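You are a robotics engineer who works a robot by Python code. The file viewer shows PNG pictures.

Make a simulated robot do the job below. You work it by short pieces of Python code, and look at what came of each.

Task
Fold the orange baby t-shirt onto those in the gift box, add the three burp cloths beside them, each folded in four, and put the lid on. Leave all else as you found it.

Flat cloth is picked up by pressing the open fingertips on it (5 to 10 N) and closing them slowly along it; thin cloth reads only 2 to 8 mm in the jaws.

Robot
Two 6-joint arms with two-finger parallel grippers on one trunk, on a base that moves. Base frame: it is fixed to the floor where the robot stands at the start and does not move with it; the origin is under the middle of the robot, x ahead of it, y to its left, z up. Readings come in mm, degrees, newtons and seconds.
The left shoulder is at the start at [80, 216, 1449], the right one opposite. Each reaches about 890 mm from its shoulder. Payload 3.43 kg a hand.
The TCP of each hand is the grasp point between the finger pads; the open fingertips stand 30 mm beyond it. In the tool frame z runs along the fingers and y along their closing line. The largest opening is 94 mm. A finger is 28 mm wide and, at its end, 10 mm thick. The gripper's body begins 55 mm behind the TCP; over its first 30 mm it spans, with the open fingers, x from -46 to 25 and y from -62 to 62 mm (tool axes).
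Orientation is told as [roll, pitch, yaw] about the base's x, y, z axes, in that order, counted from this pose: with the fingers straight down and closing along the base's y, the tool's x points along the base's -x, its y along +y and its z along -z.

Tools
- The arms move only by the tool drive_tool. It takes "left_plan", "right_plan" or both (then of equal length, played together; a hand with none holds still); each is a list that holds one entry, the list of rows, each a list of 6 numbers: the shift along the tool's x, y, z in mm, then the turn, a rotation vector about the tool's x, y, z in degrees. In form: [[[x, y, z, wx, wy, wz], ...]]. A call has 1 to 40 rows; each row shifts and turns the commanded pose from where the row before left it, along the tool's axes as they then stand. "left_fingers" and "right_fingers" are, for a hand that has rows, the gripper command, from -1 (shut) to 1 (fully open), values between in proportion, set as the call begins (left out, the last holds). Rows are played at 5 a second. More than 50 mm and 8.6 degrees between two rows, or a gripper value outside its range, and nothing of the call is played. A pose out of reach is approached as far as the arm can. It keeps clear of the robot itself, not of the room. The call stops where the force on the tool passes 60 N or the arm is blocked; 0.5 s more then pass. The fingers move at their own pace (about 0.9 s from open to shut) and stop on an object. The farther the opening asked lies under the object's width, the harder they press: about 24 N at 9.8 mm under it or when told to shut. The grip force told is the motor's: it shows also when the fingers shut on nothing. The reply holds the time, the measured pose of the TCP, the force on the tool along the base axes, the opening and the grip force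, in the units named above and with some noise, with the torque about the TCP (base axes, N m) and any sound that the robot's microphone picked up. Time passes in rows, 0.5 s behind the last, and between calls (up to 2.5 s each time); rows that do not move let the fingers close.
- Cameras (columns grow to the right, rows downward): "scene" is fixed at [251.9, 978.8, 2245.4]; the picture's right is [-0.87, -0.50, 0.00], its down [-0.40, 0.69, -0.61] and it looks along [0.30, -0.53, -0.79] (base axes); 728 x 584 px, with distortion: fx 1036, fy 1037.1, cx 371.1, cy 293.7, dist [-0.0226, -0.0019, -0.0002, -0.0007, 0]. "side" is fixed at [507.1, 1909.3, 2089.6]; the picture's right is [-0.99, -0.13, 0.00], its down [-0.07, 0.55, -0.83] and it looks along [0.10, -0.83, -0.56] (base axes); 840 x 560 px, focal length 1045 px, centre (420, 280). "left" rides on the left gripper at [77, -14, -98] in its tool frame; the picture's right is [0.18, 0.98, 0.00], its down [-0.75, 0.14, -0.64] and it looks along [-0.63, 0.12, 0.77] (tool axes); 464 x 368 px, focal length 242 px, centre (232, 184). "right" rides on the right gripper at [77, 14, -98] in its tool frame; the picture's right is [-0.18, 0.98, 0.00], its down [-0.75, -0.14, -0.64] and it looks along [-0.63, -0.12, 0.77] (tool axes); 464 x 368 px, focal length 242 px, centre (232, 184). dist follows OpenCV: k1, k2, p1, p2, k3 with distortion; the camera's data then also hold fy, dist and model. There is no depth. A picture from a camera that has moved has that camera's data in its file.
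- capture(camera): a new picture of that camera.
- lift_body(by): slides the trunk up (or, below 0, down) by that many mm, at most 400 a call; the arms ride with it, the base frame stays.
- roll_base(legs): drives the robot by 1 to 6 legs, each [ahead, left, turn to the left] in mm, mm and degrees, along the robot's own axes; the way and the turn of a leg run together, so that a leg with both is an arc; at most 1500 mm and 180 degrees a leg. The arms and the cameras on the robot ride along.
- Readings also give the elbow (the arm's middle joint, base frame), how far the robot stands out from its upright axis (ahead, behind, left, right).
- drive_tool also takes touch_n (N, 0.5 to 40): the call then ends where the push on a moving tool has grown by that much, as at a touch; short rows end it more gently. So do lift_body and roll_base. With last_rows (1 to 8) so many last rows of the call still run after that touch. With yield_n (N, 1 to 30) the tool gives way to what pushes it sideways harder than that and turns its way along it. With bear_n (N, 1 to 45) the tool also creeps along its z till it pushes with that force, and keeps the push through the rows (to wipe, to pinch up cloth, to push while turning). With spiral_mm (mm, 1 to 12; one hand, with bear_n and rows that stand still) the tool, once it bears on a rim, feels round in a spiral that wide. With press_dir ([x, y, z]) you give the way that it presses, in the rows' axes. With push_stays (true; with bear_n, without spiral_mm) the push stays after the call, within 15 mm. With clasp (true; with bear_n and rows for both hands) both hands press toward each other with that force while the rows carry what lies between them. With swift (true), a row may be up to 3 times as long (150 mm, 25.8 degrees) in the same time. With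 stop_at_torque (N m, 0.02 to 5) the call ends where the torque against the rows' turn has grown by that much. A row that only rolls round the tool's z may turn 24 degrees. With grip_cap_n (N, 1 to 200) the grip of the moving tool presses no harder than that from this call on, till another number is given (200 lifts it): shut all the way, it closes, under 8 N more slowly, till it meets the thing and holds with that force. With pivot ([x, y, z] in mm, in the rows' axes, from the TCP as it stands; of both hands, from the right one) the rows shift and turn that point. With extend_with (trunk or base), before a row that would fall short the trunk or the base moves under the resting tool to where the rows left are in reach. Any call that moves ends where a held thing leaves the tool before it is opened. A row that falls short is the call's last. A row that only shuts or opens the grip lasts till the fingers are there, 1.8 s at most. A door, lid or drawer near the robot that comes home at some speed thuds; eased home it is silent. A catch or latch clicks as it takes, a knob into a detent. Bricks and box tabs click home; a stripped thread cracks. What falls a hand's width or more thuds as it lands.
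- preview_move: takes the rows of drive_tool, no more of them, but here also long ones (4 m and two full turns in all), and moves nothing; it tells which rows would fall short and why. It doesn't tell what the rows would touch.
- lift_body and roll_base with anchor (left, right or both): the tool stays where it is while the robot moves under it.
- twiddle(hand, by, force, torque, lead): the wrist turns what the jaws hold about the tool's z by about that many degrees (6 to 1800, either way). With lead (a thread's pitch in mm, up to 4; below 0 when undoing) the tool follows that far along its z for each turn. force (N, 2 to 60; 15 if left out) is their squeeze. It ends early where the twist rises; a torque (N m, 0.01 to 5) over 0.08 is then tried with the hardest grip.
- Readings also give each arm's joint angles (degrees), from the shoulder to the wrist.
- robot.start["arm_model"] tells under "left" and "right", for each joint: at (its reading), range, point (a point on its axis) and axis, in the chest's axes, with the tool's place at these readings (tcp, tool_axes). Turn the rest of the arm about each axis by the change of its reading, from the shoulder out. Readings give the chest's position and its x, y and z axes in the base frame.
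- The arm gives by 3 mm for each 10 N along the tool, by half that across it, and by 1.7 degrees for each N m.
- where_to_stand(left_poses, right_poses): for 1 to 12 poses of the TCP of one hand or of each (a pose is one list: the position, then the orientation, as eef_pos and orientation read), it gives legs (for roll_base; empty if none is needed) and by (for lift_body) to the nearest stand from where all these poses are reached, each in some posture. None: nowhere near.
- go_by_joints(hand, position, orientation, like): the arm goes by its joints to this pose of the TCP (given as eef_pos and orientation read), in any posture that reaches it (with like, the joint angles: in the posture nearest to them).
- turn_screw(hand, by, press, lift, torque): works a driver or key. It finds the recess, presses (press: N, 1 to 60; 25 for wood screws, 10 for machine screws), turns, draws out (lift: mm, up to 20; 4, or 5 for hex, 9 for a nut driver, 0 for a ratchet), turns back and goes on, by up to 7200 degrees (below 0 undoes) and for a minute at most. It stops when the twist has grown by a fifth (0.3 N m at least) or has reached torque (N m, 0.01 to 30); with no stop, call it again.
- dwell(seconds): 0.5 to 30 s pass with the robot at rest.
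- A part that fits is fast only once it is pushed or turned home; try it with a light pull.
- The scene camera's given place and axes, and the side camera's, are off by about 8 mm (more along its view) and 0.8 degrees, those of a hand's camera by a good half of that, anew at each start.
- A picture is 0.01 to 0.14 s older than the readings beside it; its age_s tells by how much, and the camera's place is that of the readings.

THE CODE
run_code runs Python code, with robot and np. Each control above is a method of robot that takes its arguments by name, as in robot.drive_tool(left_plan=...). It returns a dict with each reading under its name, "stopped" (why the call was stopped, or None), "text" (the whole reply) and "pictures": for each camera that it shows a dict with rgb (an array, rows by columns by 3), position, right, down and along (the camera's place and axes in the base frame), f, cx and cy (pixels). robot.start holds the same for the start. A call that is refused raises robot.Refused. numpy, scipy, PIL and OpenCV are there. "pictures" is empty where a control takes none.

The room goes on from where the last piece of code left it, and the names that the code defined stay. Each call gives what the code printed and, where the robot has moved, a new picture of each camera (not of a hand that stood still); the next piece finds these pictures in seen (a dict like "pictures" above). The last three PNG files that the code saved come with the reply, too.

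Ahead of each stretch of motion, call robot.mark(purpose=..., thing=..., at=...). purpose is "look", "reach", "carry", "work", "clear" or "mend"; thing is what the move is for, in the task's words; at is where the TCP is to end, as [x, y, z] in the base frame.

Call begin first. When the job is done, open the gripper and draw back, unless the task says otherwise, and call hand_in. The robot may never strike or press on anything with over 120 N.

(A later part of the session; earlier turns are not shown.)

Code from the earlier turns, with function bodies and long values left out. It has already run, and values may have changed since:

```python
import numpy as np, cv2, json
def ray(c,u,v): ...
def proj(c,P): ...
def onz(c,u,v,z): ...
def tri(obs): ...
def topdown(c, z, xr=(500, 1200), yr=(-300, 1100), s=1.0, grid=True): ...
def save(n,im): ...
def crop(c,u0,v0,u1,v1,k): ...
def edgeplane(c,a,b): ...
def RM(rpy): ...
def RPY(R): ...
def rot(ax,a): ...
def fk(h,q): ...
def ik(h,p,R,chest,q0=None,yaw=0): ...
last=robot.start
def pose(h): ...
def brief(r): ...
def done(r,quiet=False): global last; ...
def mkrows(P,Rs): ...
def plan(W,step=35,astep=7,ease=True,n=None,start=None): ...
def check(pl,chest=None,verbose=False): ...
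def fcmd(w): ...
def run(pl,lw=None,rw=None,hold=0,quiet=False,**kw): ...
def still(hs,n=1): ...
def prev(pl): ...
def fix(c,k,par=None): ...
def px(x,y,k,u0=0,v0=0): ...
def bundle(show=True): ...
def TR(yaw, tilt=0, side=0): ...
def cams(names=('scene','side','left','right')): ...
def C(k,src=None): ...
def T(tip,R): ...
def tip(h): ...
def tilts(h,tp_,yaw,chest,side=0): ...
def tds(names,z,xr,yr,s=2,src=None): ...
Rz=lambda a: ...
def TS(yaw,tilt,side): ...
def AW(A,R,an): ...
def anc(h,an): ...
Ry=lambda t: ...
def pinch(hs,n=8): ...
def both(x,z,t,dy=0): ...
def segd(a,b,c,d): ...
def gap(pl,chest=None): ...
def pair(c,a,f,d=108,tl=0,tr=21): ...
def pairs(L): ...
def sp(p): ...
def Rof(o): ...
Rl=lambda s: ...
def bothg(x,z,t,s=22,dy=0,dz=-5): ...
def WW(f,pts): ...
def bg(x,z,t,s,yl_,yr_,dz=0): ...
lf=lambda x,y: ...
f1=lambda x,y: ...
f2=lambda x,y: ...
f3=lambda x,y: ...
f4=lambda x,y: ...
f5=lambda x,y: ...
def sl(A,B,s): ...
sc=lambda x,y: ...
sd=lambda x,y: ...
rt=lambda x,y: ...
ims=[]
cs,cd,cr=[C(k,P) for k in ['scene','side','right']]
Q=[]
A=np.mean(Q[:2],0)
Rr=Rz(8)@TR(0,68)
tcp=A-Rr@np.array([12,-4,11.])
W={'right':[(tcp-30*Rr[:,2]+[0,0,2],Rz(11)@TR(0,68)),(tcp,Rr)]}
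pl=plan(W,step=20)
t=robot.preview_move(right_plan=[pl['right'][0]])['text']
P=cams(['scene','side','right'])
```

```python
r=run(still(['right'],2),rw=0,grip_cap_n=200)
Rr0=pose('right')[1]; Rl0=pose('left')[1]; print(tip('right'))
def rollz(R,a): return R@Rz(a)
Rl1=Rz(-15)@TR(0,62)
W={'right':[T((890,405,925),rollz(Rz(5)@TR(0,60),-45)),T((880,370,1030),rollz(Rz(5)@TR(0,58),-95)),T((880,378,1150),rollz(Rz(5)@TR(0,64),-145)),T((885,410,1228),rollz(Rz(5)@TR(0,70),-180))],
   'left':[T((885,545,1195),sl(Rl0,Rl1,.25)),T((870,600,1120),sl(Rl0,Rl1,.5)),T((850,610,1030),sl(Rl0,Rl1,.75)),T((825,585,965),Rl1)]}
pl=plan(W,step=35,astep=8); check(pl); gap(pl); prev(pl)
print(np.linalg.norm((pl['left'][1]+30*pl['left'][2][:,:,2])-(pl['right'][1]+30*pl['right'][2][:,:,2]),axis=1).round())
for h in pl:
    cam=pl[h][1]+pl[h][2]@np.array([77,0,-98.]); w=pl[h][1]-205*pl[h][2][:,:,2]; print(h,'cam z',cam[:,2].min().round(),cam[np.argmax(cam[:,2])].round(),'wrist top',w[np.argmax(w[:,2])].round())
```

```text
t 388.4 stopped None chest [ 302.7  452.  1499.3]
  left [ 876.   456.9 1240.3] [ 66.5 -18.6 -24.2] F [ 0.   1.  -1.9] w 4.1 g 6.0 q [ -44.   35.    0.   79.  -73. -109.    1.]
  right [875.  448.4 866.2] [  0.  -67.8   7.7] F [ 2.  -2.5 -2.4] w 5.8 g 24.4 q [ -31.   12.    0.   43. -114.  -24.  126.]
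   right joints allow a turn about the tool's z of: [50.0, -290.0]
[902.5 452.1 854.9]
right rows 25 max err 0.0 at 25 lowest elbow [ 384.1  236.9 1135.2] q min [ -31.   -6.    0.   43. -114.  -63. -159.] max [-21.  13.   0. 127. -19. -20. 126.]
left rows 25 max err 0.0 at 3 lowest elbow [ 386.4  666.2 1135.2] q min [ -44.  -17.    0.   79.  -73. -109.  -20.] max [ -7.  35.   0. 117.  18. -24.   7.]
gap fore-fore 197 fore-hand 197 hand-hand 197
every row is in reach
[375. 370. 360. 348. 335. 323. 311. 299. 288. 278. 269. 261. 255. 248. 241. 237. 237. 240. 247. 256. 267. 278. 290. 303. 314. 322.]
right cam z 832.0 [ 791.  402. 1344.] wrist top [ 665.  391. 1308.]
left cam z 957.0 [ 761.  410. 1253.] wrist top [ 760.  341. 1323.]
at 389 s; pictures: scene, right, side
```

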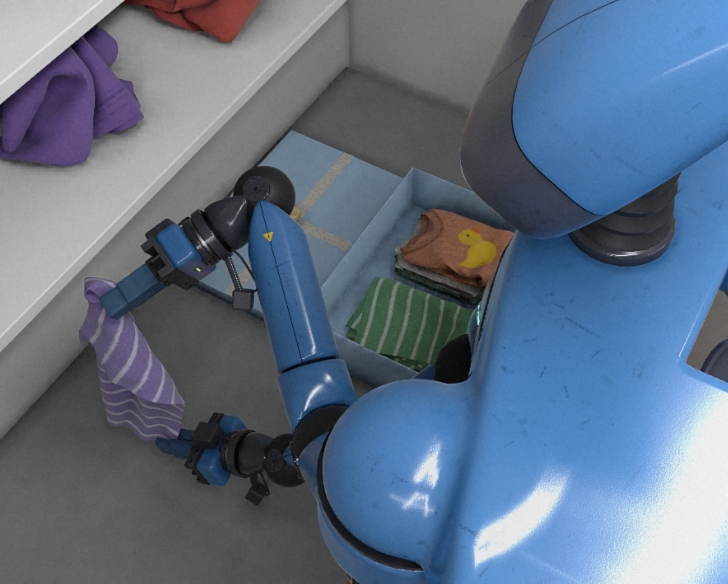

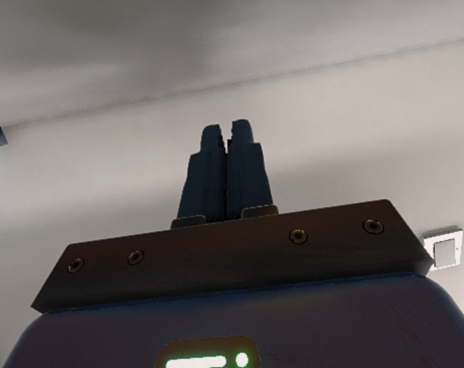

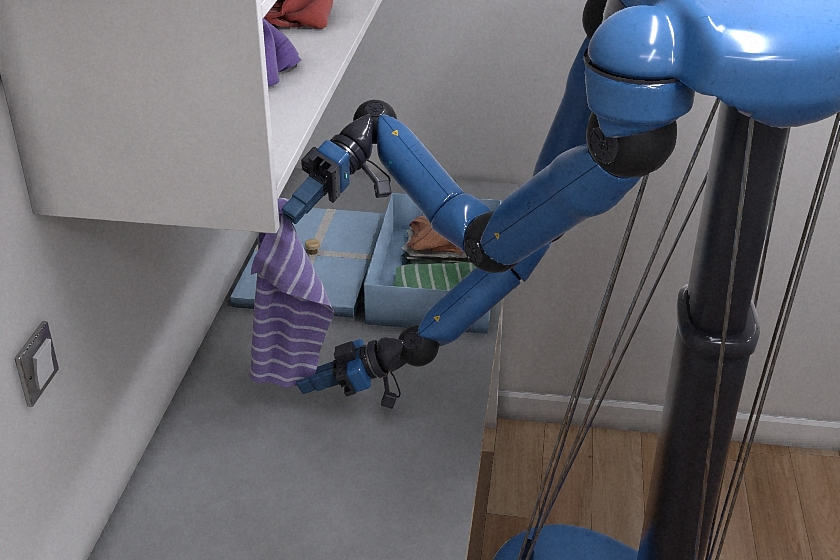

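```python
def part(pl,a,b): return {h:(v[0][a:b],v[1][a:b+1],v[2][a:b+1]) for h,v in pl.items()}
robot.mark(purpose='mend',thing='purple burp cloth',at=[857,408,1238])
r=run(part(pl,0,21),quiet=True)
print(r['stopped'],r['left_width'],r['right_width'])
if not r['stopped'] and r['right_width']>1:
    r=run(part(pl,21,25),lw=45)
    r=done(robot.dwell(seconds=2.5),True)
P=cams(); PC=P
save('a',np.hstack([crop(P['scene'],60,200,340,504,3),crop(P['side'],200,140,430,444,3)]))
save('b',np.hstack([crop(P['left'],0,0,464,300,2),crop(P['right'],0,0,464,300,2)]))
```

```text
None 4.0 5.9
t 394.9 stopped None chest [ 302.5  452.2 1499.3]
  left [798.5 592.9 978.5] [  0.5 -62.  -15.4] F [2.4 0.6 0.4] w 45.0 g 0.0 q [ -7. -17.   0. 101.  18. -24. -20.]
  right [ 857.7  406.7 1238.6] [  -0.7   70.  -175.4] F [ 2.  -2.4 -4.9] w 5.9 g 23.7 q [ -28.    2.    0.  127.  -24.  -63. -160.]
   left joints allow a turn about the tool's z of: [150.0, -190.0] | right joints allow a turn about the tool's z of: [330.0, -10.0]
at 398 s; pictures: scene, right, left, side, a.png, b.png
```

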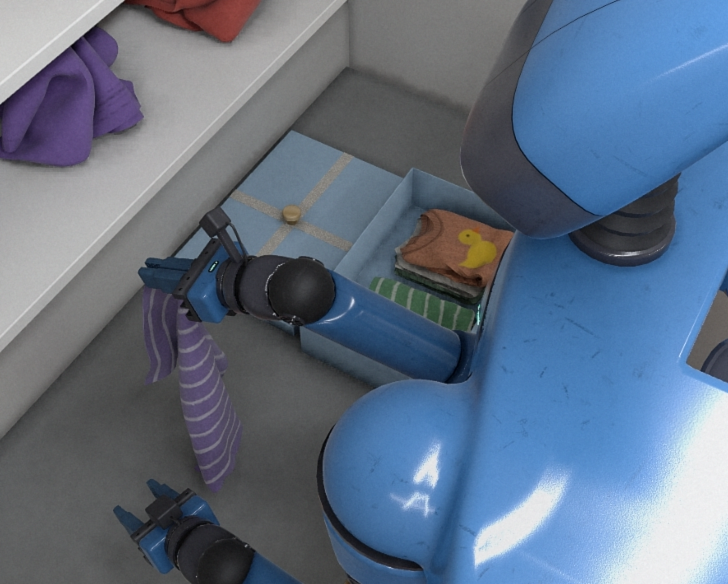

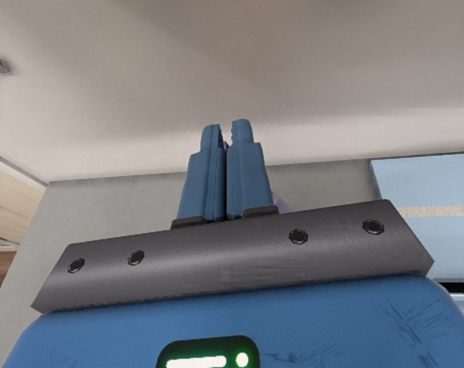

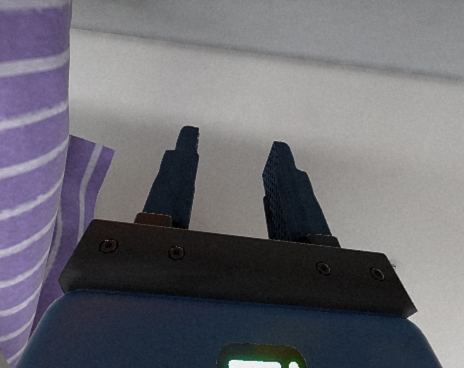

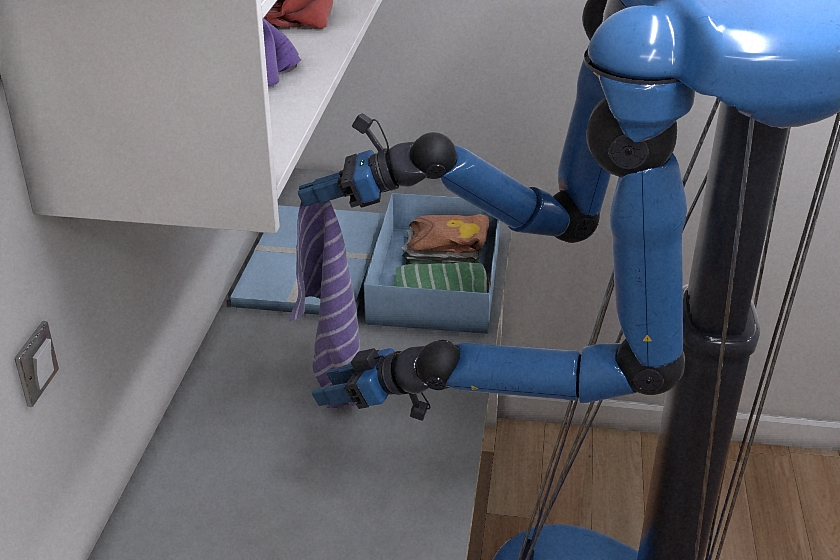

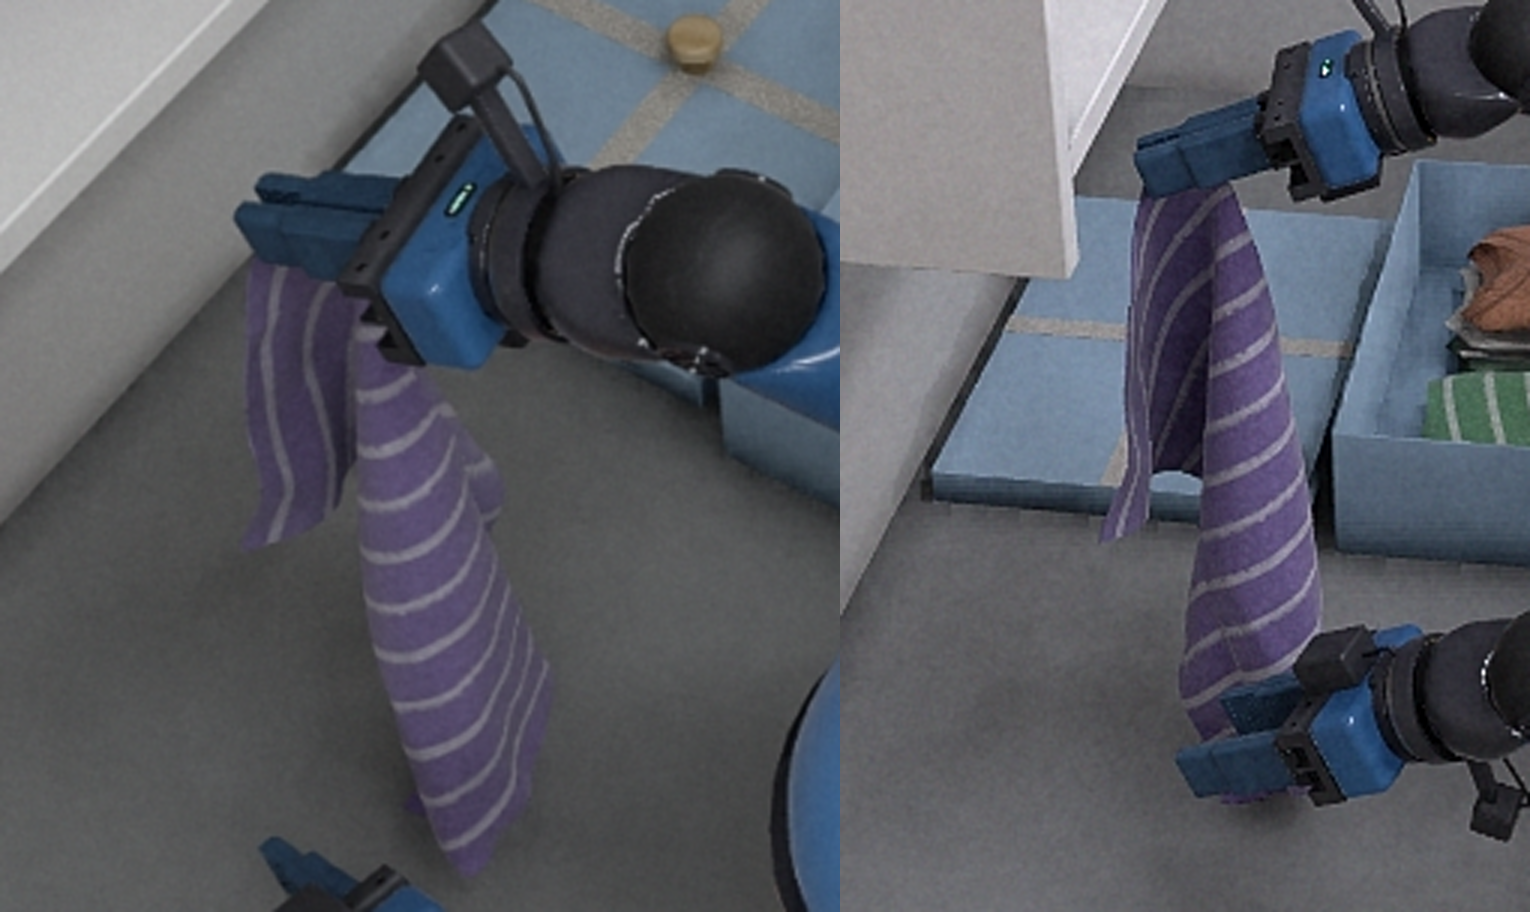

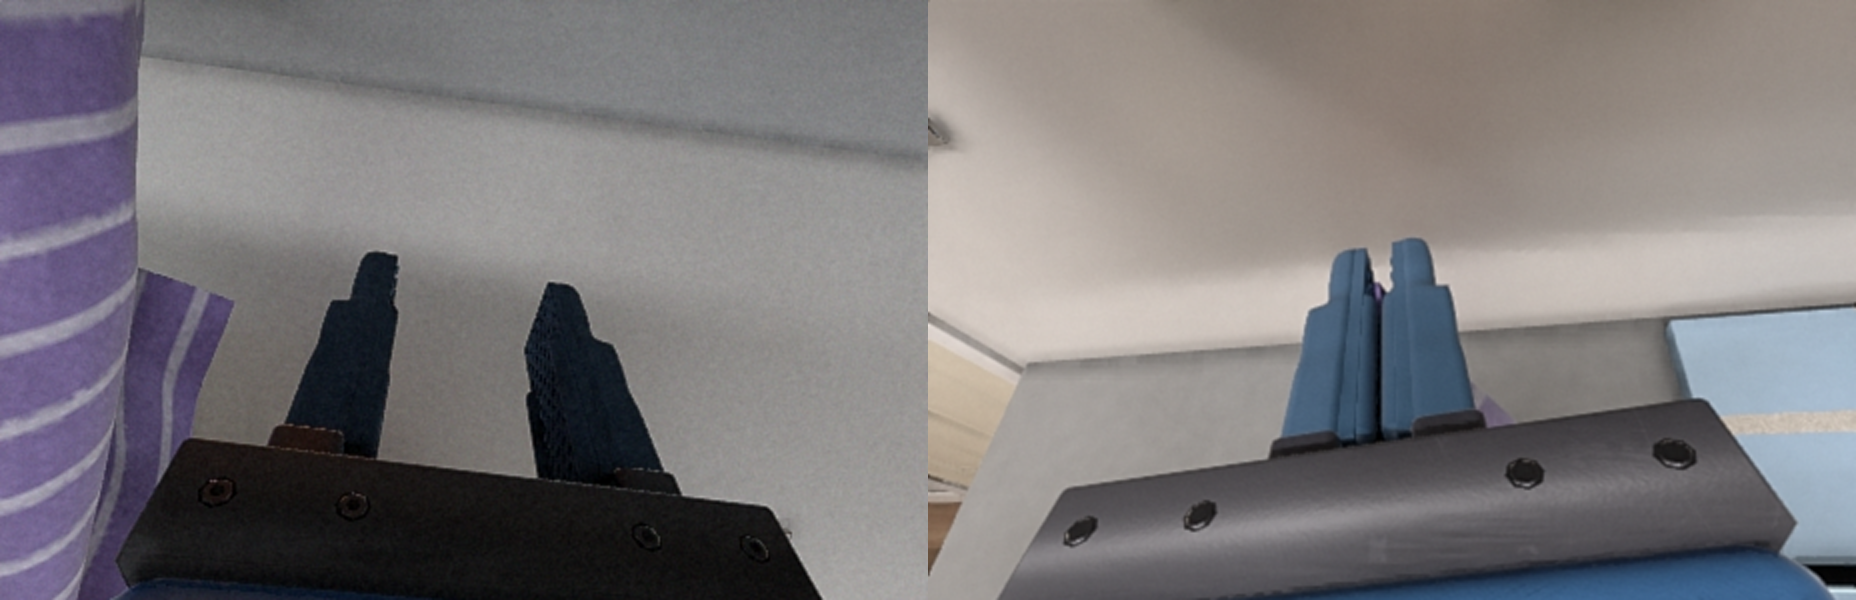

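```python
P=cams(); PC=P
cs,cd,cl,cr=[C(k,P) for k in ['scene','side','left','right']]
save('a',np.hstack([crop(P['scene'],170,320,260,500,6),crop(P['side'],290,240,380,420,6)]))
print(tip('right'))
print('B',tri([(cs,*px(247,548,3,60,200)),(cd,*px(1100-840,542,3,200,140)),(cl,*px(233,302,2))]))
for nm,u in [('M?',(548,662)),('bottom',(470,875)),('under',(410,805))]:
    for z in (805,830,860,890,920):
        p=onz(cs,*px(*u,3,60,200),z); print(nm,p.round(),'dist',np.linalg.norm(p-tip('right')).round(),'side',proj(cd,p[None])[0].round())
```

```text
[ 885.8  409.1 1228. ]
B (array([918.4, 441.5, 991.9]), [0.3, 1.7, 1.5])
M? [835. 339. 805.] dist 432.0 side [347. 370.]
M? [825. 351. 830.] dist 407.0 side [351. 364.]
M? [813. 364. 860.] dist 378.0 side [355. 356.]
M? [801. 377. 890.] dist 350.0 side [360. 348.]
M? [789. 390. 920.] dist 324.0 side [365. 340.]
bottom [800. 463. 805.] dist 435.0 side [354. 413.]
bottom [791. 472. 830.] dist 414.0 side [358. 406.]
bottom [779. 482. 860.] dist 390.0 side [362. 398.]
bottom [768. 493. 890.] dist 368.0 side [367. 389.]
bottom [756. 504. 920.] dist 347.0 side [372. 381.]
under [850. 445. 805.] dist 426.0 side [329. 405.]
under [839. 455. 830.] dist 403.0 side [333. 398.]
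under [827. 466. 860.] dist 377.0 side [338. 390.]
under [814. 477. 890.] dist 352.0 side [343. 381.]
under [802. 488. 920.] dist 329.0 side [348. 373.]
at 400 s; pictures: a.png
```

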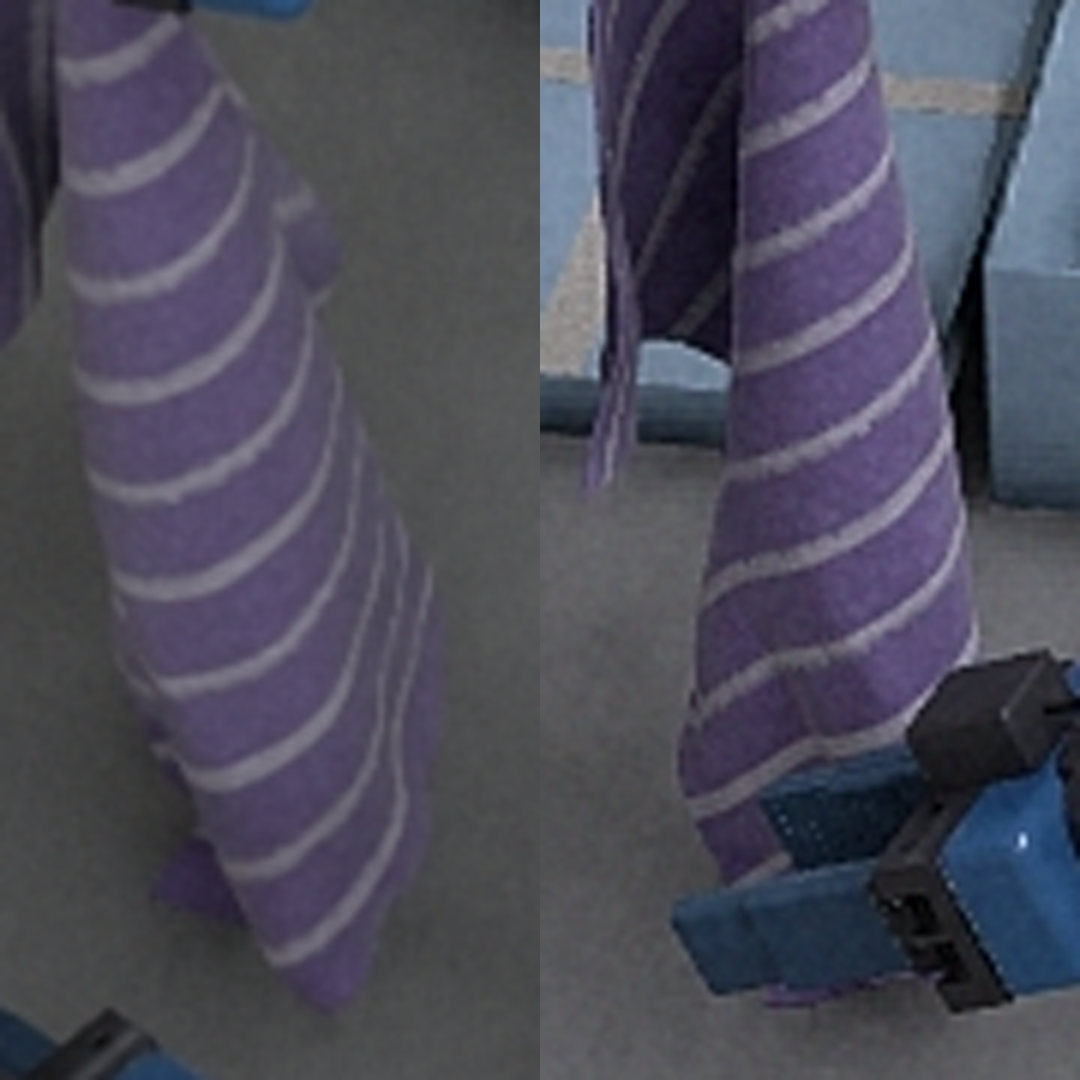

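```python
Rr0=pose('right')[1]; Rl0=pose('left')[1]
for rz,ro,tp in [(-58,0,(890,440)),(-58,15,(890,440)),(-65,10,(890,430)),(-52,25,(885,440))]:
    Rr1=rollz(Rz(rz)@Rr0,ro)
    Rl1=Rz(18)@TR(0,64)
    W={'right':[T((888,(409+tp[1])/2,1228),sl(Rr0,Rr1,.5)),T((*tp,1228),Rr1)],
       'left':[T((775,530,935),sl(Rl0,Rl1,.5)),T((750,462,905),Rl1)]}
    pl=plan(W,step=25,astep=6); print(rz,ro); check(pl); gap(pl); prev(pl)
```

```text
-58 0
right rows 12 max err 0.0 at 0 lowest elbow [ 427.3  260.3 1138.6] q min [ -45.    2.    0.   81.  -74. -105. -160.] max [ -28.   33.    0.  127.  -24.  -63. -110.]
left rows 12 max err 0.0 at 12 lowest elbow [ 379.2  671.1 1135.2] q min [-58. -19.   0.  75. -68. -71. -21.] max [ -7.  -2.   0. 101.  18. -21. 100.]
gap fore-fore 182 fore-hand 186 hand-hand 286
every row is in reach
-58 15
right rows 13 max err 0.0 at 0 lowest elbow [ 427.3  260.3 1138.6] q min [ -45.    2.    0.   81.  -74. -105. -160.] max [-28.  33.   0. 127. -24. -63. -95.]
left rows 13 max err 0.0 at 2 lowest elbow [ 380.6  669.2 1135.2] q min [-58. -19.   0.  75. -68. -71. -21.] max [ -7.  -2.   0. 101.  18. -21. 100.]
gap fore-fore 182 fore-hand 185 hand-hand 279
every row is in reach
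-65 10
right rows 13 max err 0.0 at 12 lowest elbow [ 427.3  260.3 1138.6] q min [ -45.    2.    0.   76.  -75. -109. -160.] max [-28.  36.   0. 127. -24. -63. -96.]
left rows 13 max err 0.0 at 2 lowest elbow [ 380.6  669.2 1135.2] q min [-58. -19.   0.  75. -68. -71. -21.] max [ -7.  -2.   0. 101.  18. -21. 100.]
gap fore-fore 186 fore-hand 188 hand-hand 281
every row is in reach
-52 25
right rows 13 max err 0.0 at 0 lowest elbow [ 427.3  260.3 1138.6] q min [ -46.    2.    0.   88.  -73. -101. -160.] max [-28.  28.   0. 127. -24. -63. -89.]
left rows 13 max err 0.0 at 2 lowest elbow [ 380.6  669.2 1135.2] q min [-58. -19.   0.  75. -68. -71. -21.] max [ -7.  -2.   0. 101.  18. -21. 100.]
gap fore-fore 175 fore-hand 182 hand-hand 277
every row is in reach
at 403 s; pictures: scene, side
```

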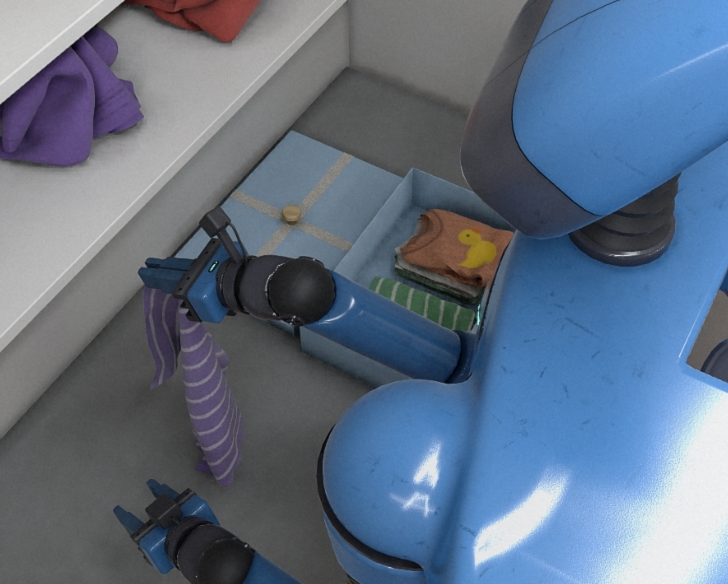

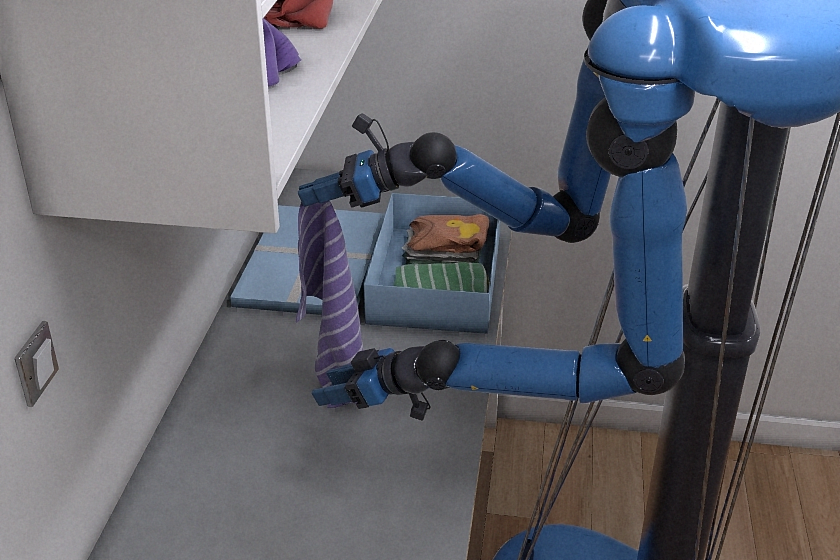

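```python
Rr1=rollz(Rz(-65)@Rr0,5); Rl1=Rz(14)@TR(0,64)
W={'right':[T((888,422,1228),sl(Rr0,Rr1,.5)),T((892,435,1228),Rr1)],
   'left':[T((770,535,937),sl(Rl0,Rl1,.5)),T((745,468,908),Rl1)]}
pl=plan(W,step=25,astep=6); check(pl); gap(pl)
robot.mark(purpose='reach',thing='purple burp cloth',at=list(map(float,W['left'][-1][0].round())))
r=run(pl)
r=done(robot.dwell(seconds=3),True)
P=cams(); PD=P
save('a',np.hstack([crop(P['scene'],60,260,340,564,3),crop(P['side'],200,160,430,464,3)]))
save('b',crop(P['left'],60,0,400,260,4))
```

```text
right rows 13 max err 0.0 at 12 lowest elbow [ 427.3  260.3 1138.6] q min [ -45.    2.    0.   74.  -75. -110. -160.] max [ -28.   37.    0.  127.  -24.  -63. -100.]
left rows 13 max err 0.0 at 2 lowest elbow [ 382.6  666.1 1135.2] q min [-58. -20.   0.  79. -68. -67. -21.] max [ -7.  -5.   0. 101.  18. -21.  97.]
gap fore-fore 192 fore-hand 193 hand-hand 285
t 406.1 stopped None chest [ 302.2  452.1 1499.3]
  left [719.  460.1 922.3] [ -0.3 -63.9  14.5] F [ 1.5  2.7 -0.3] w 45.0 g 0.0 q [-58.  -5.   0.  79. -68. -67.  97.]
  right [ 877.   459.7 1239.1] [-12.9  69.5 106.4] F [-0.1 -1.7 -1.7] w 5.9 g 24.3 q [ -44.   37.    0.   74.  -75. -110. -101.]
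   left joints allow a turn about the tool's z of: [270.0, -70.0] | right joints allow a turn about the tool's z of: [270.0, -70.0]
at 409 s; pictures: scene, right, left, side, a.png, b.png
```

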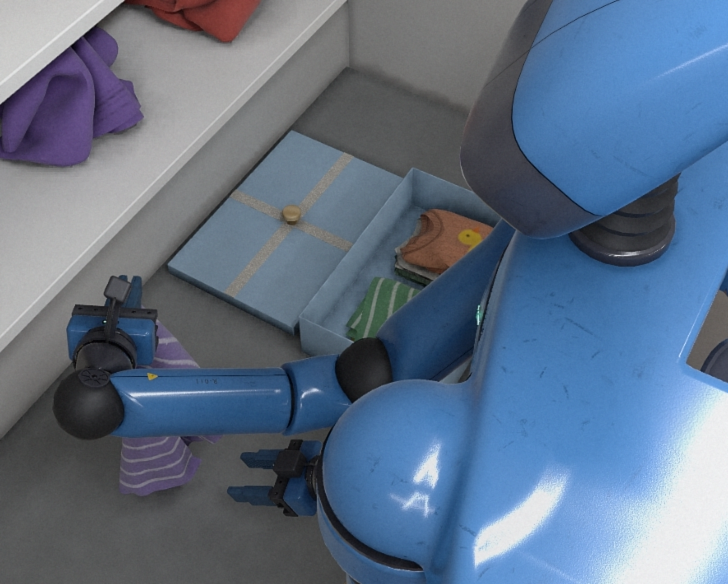

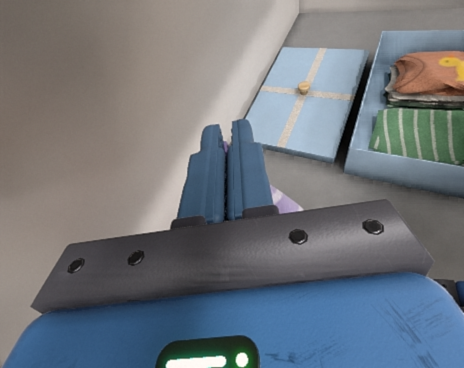

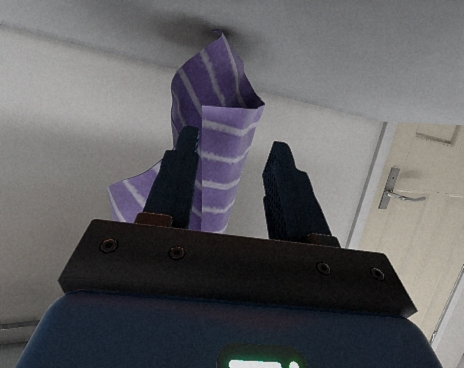

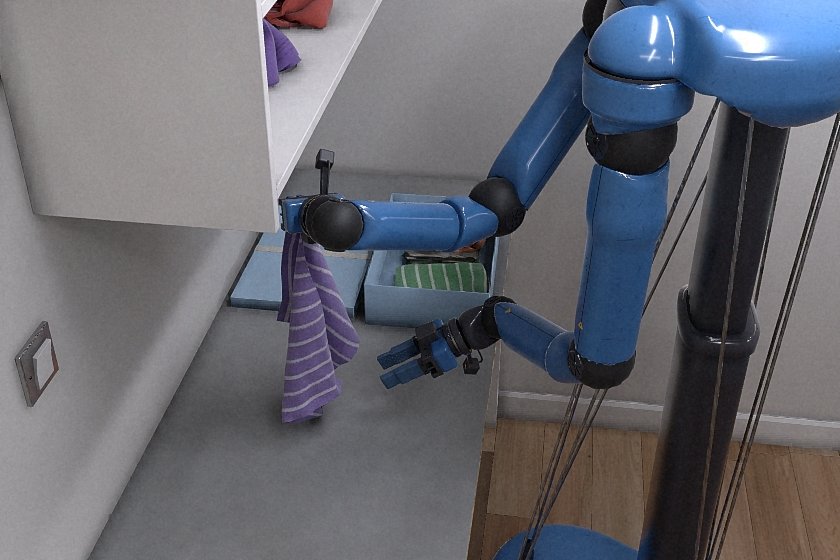

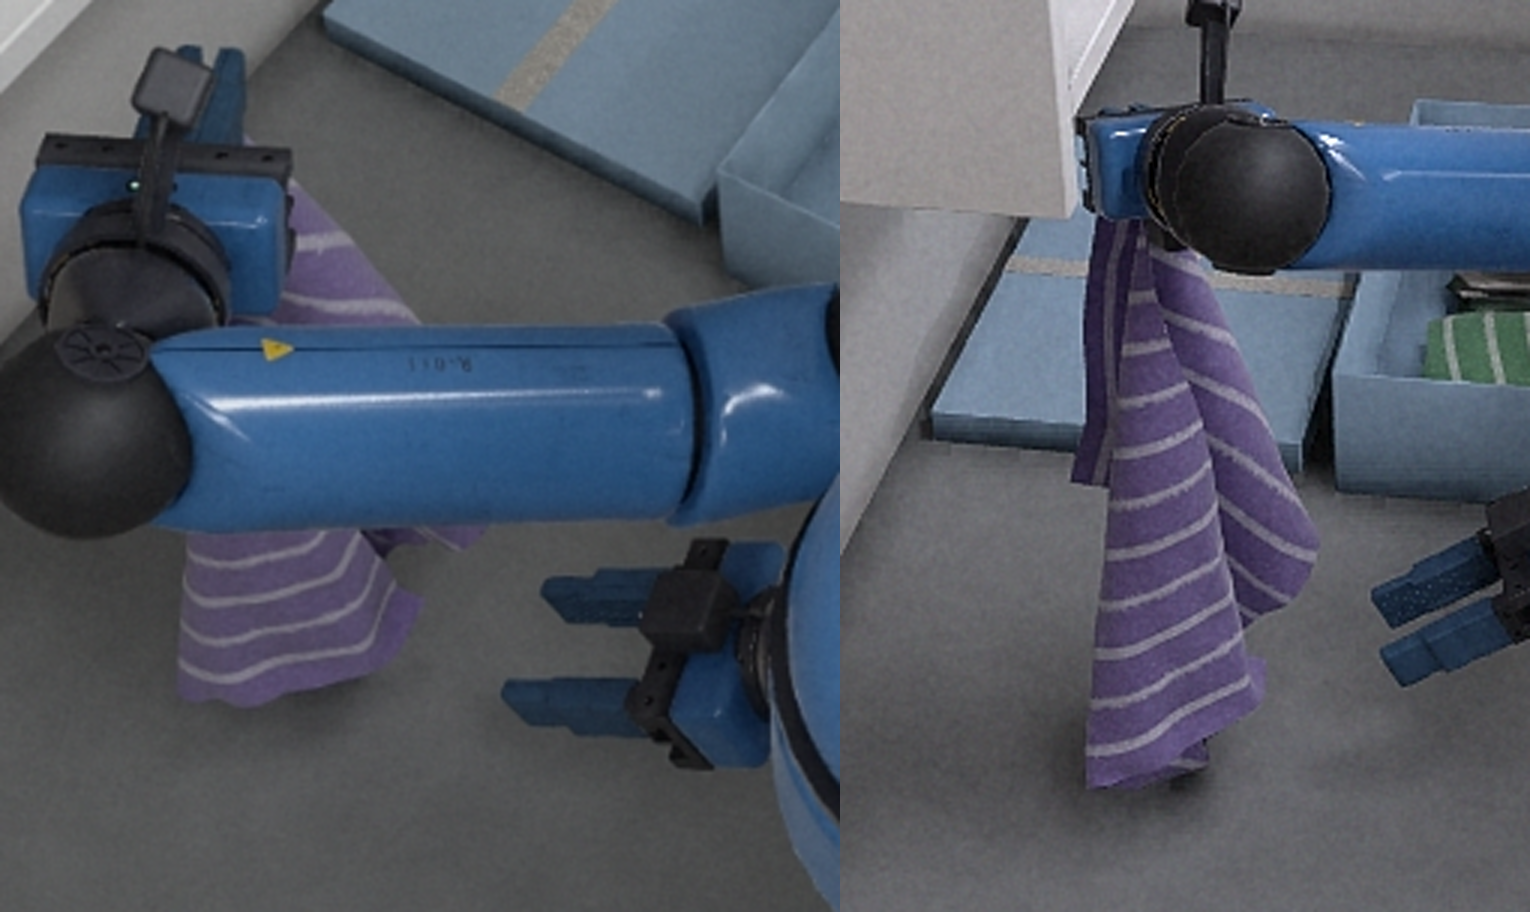

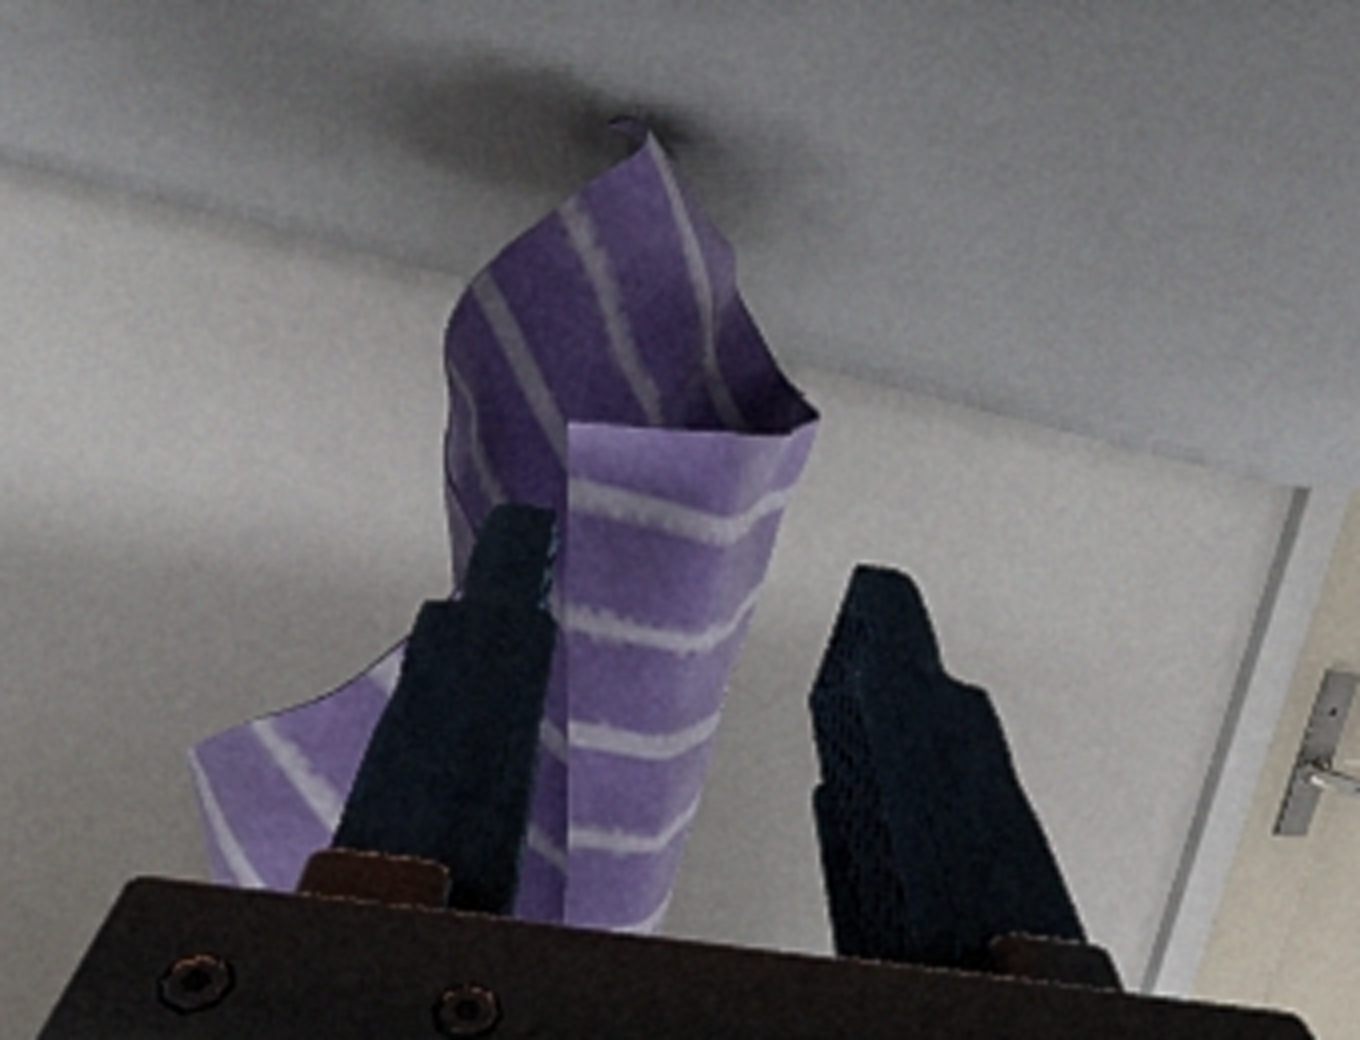

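```python
P=cams(); PD=P
cs,cd,cl,cr=[C(k,P) for k in ['scene','side','left','right']]
save('a',np.hstack([crop(P['scene'],155,440,210,500,11),crop(P['side'],300,360,355,420,11),crop(P['left'],195,90,265,156,10)]))
print(tri([(cs,*px(422,598,3,60,260)),(cd,*px(1265-840,660,3,200,160)),(cl,*px(568,423,4,60,0))]))
```

```text
(array([821.5, 458.8, 880.2]), [0.6, 1.1, 0.6])
at 409 s; pictures: a.png
```

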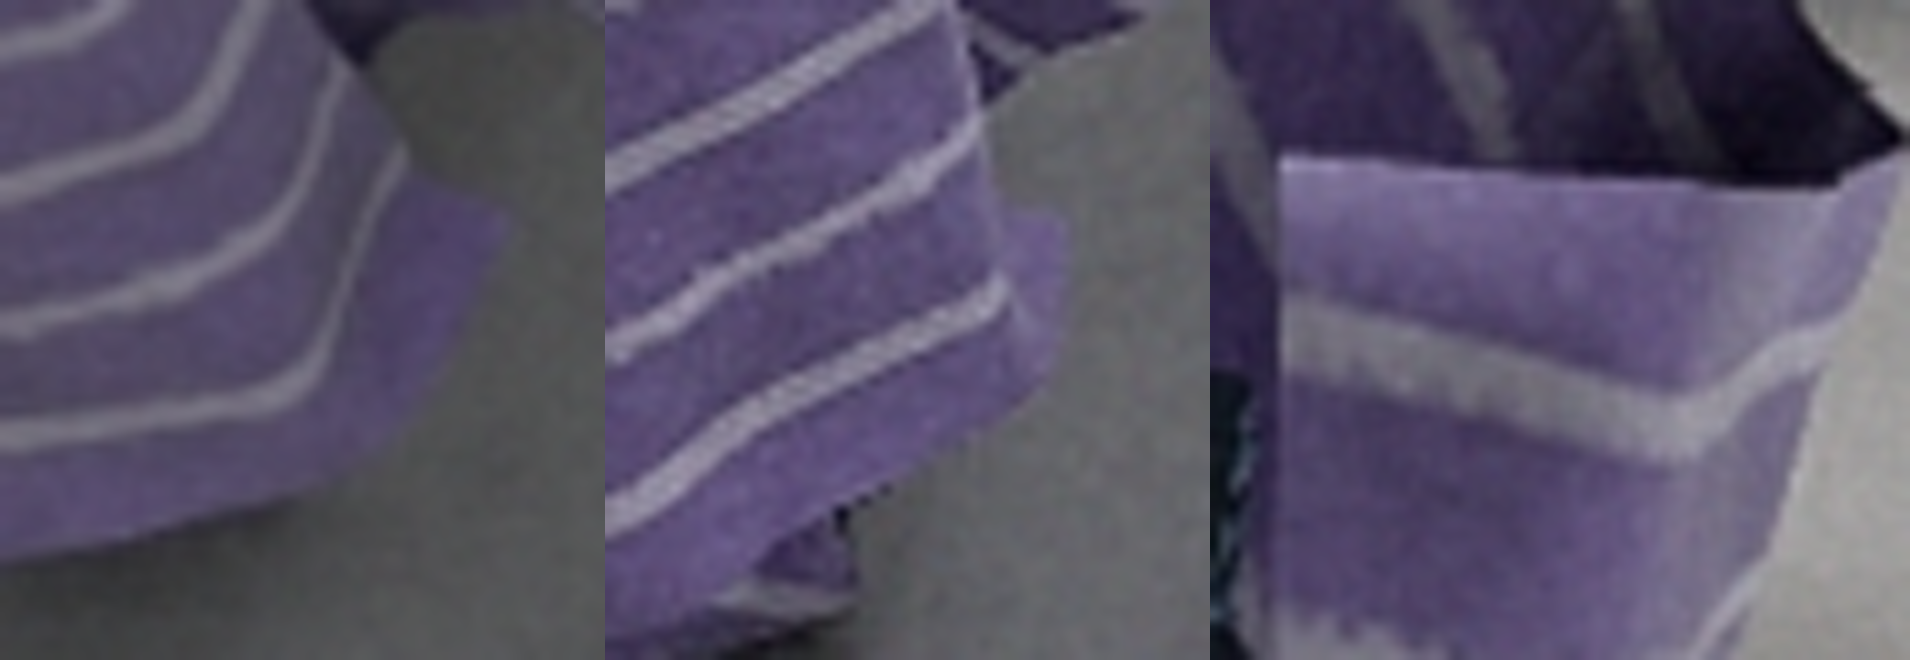

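```python
sc=lambda x,y:(cs,*px(x,y,11,155,440)); sd=lambda x,y:(cd,*px(x-605,y,11,300,360)); lf=lambda x,y:(cl,*px(x-1210,y,10,195,90))
M,e=tri([sc(517,215),sd(1068,212),lf(1282,155)]); print('M',M,e,np.linalg.norm(M-tip('right')))
print('s1',tri([sc(403,155),lf(1282,330)]))
print('s2',tri([sc(338,68),lf(1280,630)]))
print('bend s1',tri([sc(312,378),sd(1005,290),lf(1680,430)]))
print('bend edge',tri([sc(385,440),sd(1050,380),lf(1720,187)]))
print('mid edge',tri([sc(455,320),lf(1500,172)]))
```

```text
M [820.4 458.1 880.5] [0.7, 0.5, 0.4] 355.8467165784609
s1 (array([832.3, 463.2, 895.3]), [0.1, 0.1])
s2 (array([834.9, 467.7, 923.7]), [0.1, 0.1])
bend s1 (array([822.1, 499.2, 898.1]), [1.9, 1.0, 1.3])
bend edge (array([816.5, 495.4, 876.7]), [3.1, 0.8, 2.6])
mid edge (array([817.9, 475.9, 879.2]), [1.8, 1.8])
at 409 s; pictures: none, as the robot has not moved
```

```python
FP=np.array([M,[832.3,463.2,895.3],[834.9,467.7,923.7],[817.9,475.9,879.2],[816.5,495.4,876.7],[822.1,499.2,898.1]])
for az,tl in [(35,66),(42,62),(48,58),(55,52),(60,48)]:
    R=Rz(az)@TR(0,tl); tcp=M-R@np.array([9,-12,9.])
    print(az,tl,tcp.round(),((FP-tcp)@R).round().tolist())
    W={'left':[(tcp-45*R[:,2],R),(tcp,R)]}
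    pl=plan(W,step=22); check(pl); prev(pl)
```

```text
35 66 [810. 465. 892.] [[9.0, -12.0, 9.0], [-10.0, -15.0, 15.0], [-38.0, -12.0, 7.0], [7.0, 4.0, 17.0], [5.0, 21.0, 27.0], [-17.0, 21.0, 25.0]]
left rows 7 max err 0.0 at 2 lowest elbow [ 383.3  665.1 1135.2] q min [-58.  -5.   0.  38. -72. -80.  97.] max [-49.  21.   0.  79. -68. -67. 117.]
left hand would fall short: row 2, 3, 4 (row 2: the arm would meet the robot's body; short by 10.0 mm and 5.0 degrees; another posture of the arm reaches the last pose; with extend_with the robot looks for a place from which the rows are in reach)
42 62 [810. 464. 893.] [[9.0, -12.0, 9.0], [-10.0, -16.0, 13.0], [-37.0, -15.0, 4.0], [5.0, 3.0, 18.0], [2.0, 18.0, 30.0], [-20.0, 17.0, 26.0]]
left rows 8 max err 0.0 at 3 lowest elbow [ 383.3  665.1 1135.2] q min [-58.  -5.   0.  34. -68. -84.  97.] max [-48.  25.   0.  79. -62. -67. 118.]
left hand would fall short: row 2, 3, 4, 5 (row 2: the arm would meet the robot's body; short by 9.0 mm and 5.0 degrees; another posture of the arm reaches the last pose; with extend_with the robot looks for a place from which the rows are in reach)
48 58 [810. 464. 893.] [[9.0, -12.0, 9.0], [-10.0, -17.0, 11.0], [-37.0, -16.0, 0.0], [4.0, 2.0, 19.0], [-1.0, 16.0, 32.0], [-23.0, 14.0, 27.0]]
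left rows 10 max err 0.0 at 9 lowest elbow [ 383.3  665.1 1135.2] q min [-58.  -5.   0.  31. -68. -86.  97.] max [-47.  28.   0.  79. -57. -67. 119.]
left hand would fall short: row 2, 3, 4, 5, 6 (row 2: the arm would meet the robot's body; short by 4.0 mm and 3.0 degrees; another posture of the arm reaches the last pose; with extend_with the robot looks for a place from which the rows are in reach)
55 52 [810. 464. 893.] [[9.0, -12.0, 9.0], [-9.0, -19.0, 9.0], [-35.0, -18.0, -5.0], [2.0, 0.0, 20.0], [-5.0, 13.0, 34.0], [-26.0, 10.0, 25.0]]
left rows 12 max err 0.0 at 12 lowest elbow [ 383.3  665.1 1135.2] q min [-58.  -5.   0.  31. -68. -89.  97.] max [-45.  30.   0.  79. -50. -67. 119.]
left hand would fall short: row 3, 4, 5, 6 (row 3: the arm would meet the robot's body; short by 11.0 mm and 8.0 degrees; the last pose is in reach with the trunk moved by -100.0 mm; with extend_with the robot looks for a place from which the rows are in reach)
60 48 [810. 463. 893.] [[9.0, -12.0, 9.0], [-9.0, -20.0, 7.0], [-34.0, -20.0, -8.0], [0.0, -1.0, 20.0], [-8.0, 10.0, 34.0], [-28.0, 7.0, 24.0]]
left rows 13 max err 0.0 at 13 lowest elbow [ 383.3  665.1 1135.2] q min [-58.  -5.   0.  30. -68. -90.  97.] max [-44.  32.   0.  79. -45. -67. 120.]
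left hand would fall short: row 3 (row 3: the arm would meet the robot's body; short by 11.0 mm and 8.0 degrees; the last pose is in reach with the trunk moved by -100.0 mm; with extend_with the robot looks for a place from which the rows are in reach)
at 409 s; pictures: scene, side
```

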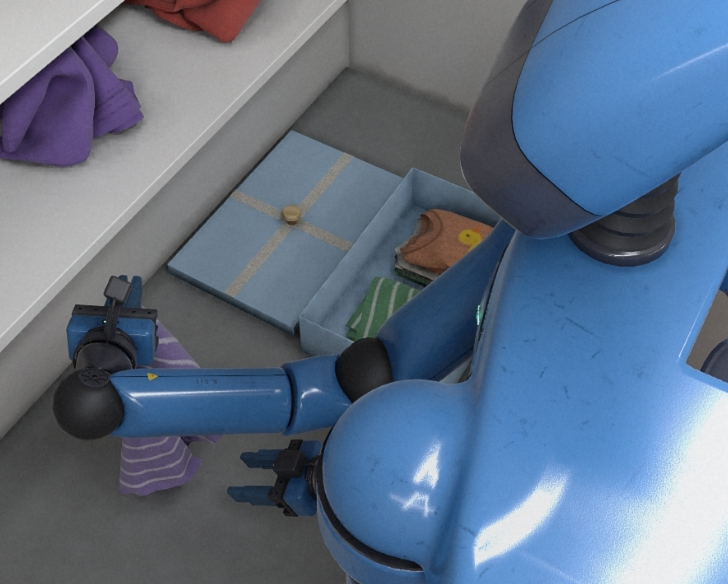

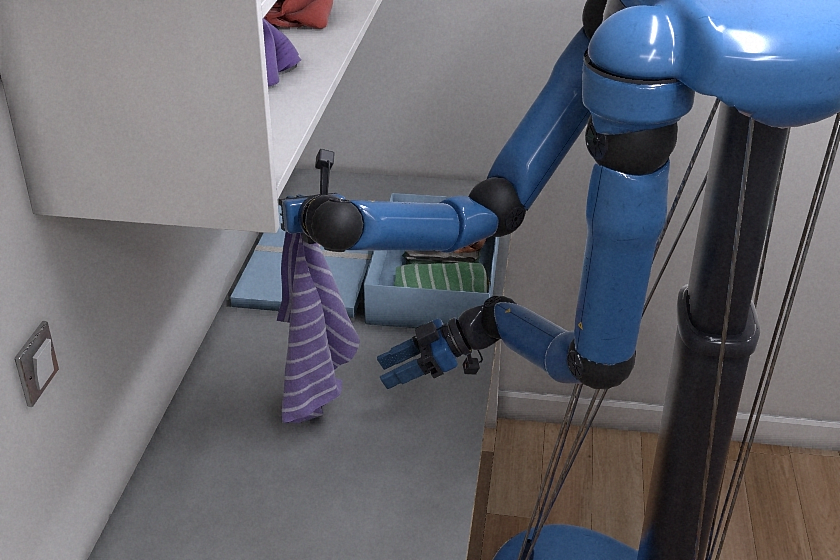

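```python
opts={}
for az,tl in [(40,60),(44,57),(48,54)]:
    R=Rz(az)@TR(0,tl); tcp=M-R@np.array([9,-9,9.]); tp=tcp+30*R[:,2]
    d=Rz(az-24)@TR(0,70)[:,2]
    W={'left':[T(tp-62*d+[0,6,0],Rz(az-18)@TR(0,tl+2)),T(tp-28*d,Rz(az-6)@TR(0,tl)),T(tp,R)]}
    pl=plan(W,step=18,astep=6); check(pl); prev(pl); opts[az]=pl
    for p,Q in list(zip(pl['left'][1],pl['left'][2]))[-6:]: print('   ',((FP[[0,1,4,5]]-p)@Q).round().astype(int).tolist())
```

```text
left rows 7 max err 0.0 at 5 lowest elbow [ 383.3  665.1 1135.2] q min [-58.  -5.   0.  39. -68. -75.  97.] max [-48.  22.   0.  79. -63. -67. 114.]
every row is in reach
    [[-2, -28, 82], [-22, -27, 87], [-3, 9, 92], [-25, 11, 88]]
    [[0, -27, 64], [-19, -27, 68], [-2, 9, 76], [-24, 10, 72]]
    [[3, -23, 47], [-17, -25, 51], [-2, 11, 62], [-24, 11, 58]]
    [[5, -17, 30], [-14, -20, 34], [-1, 16, 48], [-23, 15, 43]]
    [[8, -12, 17], [-11, -15, 20], [1, 20, 36], [-21, 19, 31]]
    [[9, -9, 9], [-10, -13, 12], [2, 22, 29], [-20, 21, 24]]
left rows 8 max err 0.0 at 1 lowest elbow [ 383.3  665.1 1135.2] q min [-58.  -5.   0.  38. -68. -77.  97.] max [-47.  24.   0.  79. -59. -67. 114.]
every row is in reach
    [[-4, -27, 73], [-24, -28, 76], [-7, 8, 85], [-29, 9, 80]]
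    [[-2, -26, 57], [-21, -27, 60], [-7, 8, 72], [-28, 9, 67]]
    [[2, -22, 42], [-18, -25, 45], [-5, 11, 60], [-27, 10, 54]]
    [[5, -16, 28], [-15, -20, 30], [-4, 15, 48], [-25, 14, 42]]
    [[7, -12, 16], [-12, -16, 18], [-2, 18, 37], [-23, 17, 31]]
    [[9, -9, 9], [-10, -14, 11], [0, 21, 30], [-22, 19, 24]]
left rows 9 max err 0.0 at 1 lowest elbow [ 383.3  665.1 1135.2] q min [-58.  -5.   0.  37. -68. -79.  96.] max [-46.  26.   0.  79. -55. -67. 114.]
every row is in reach
    [[-7, -27, 71], [-27, -28, 73], [-12, 8, 85], [-34, 8, 79]]
    [[-4, -25, 57], [-24, -28, 58], [-11, 7, 74], [-33, 7, 67]]
    [[0, -22, 42], [-19, -25, 43], [-9, 9, 61], [-31, 9, 54]]
    [[4, -16, 28], [-15, -21, 29], [-7, 13, 49], [-28, 12, 41]]
    [[7, -12, 16], [-12, -17, 17], [-4, 17, 38], [-25, 15, 31]]
    [[9, -9, 9], [-10, -14, 10], [-3, 19, 32], [-24, 17, 24]]
at 409 s; pictures: scene, side
```

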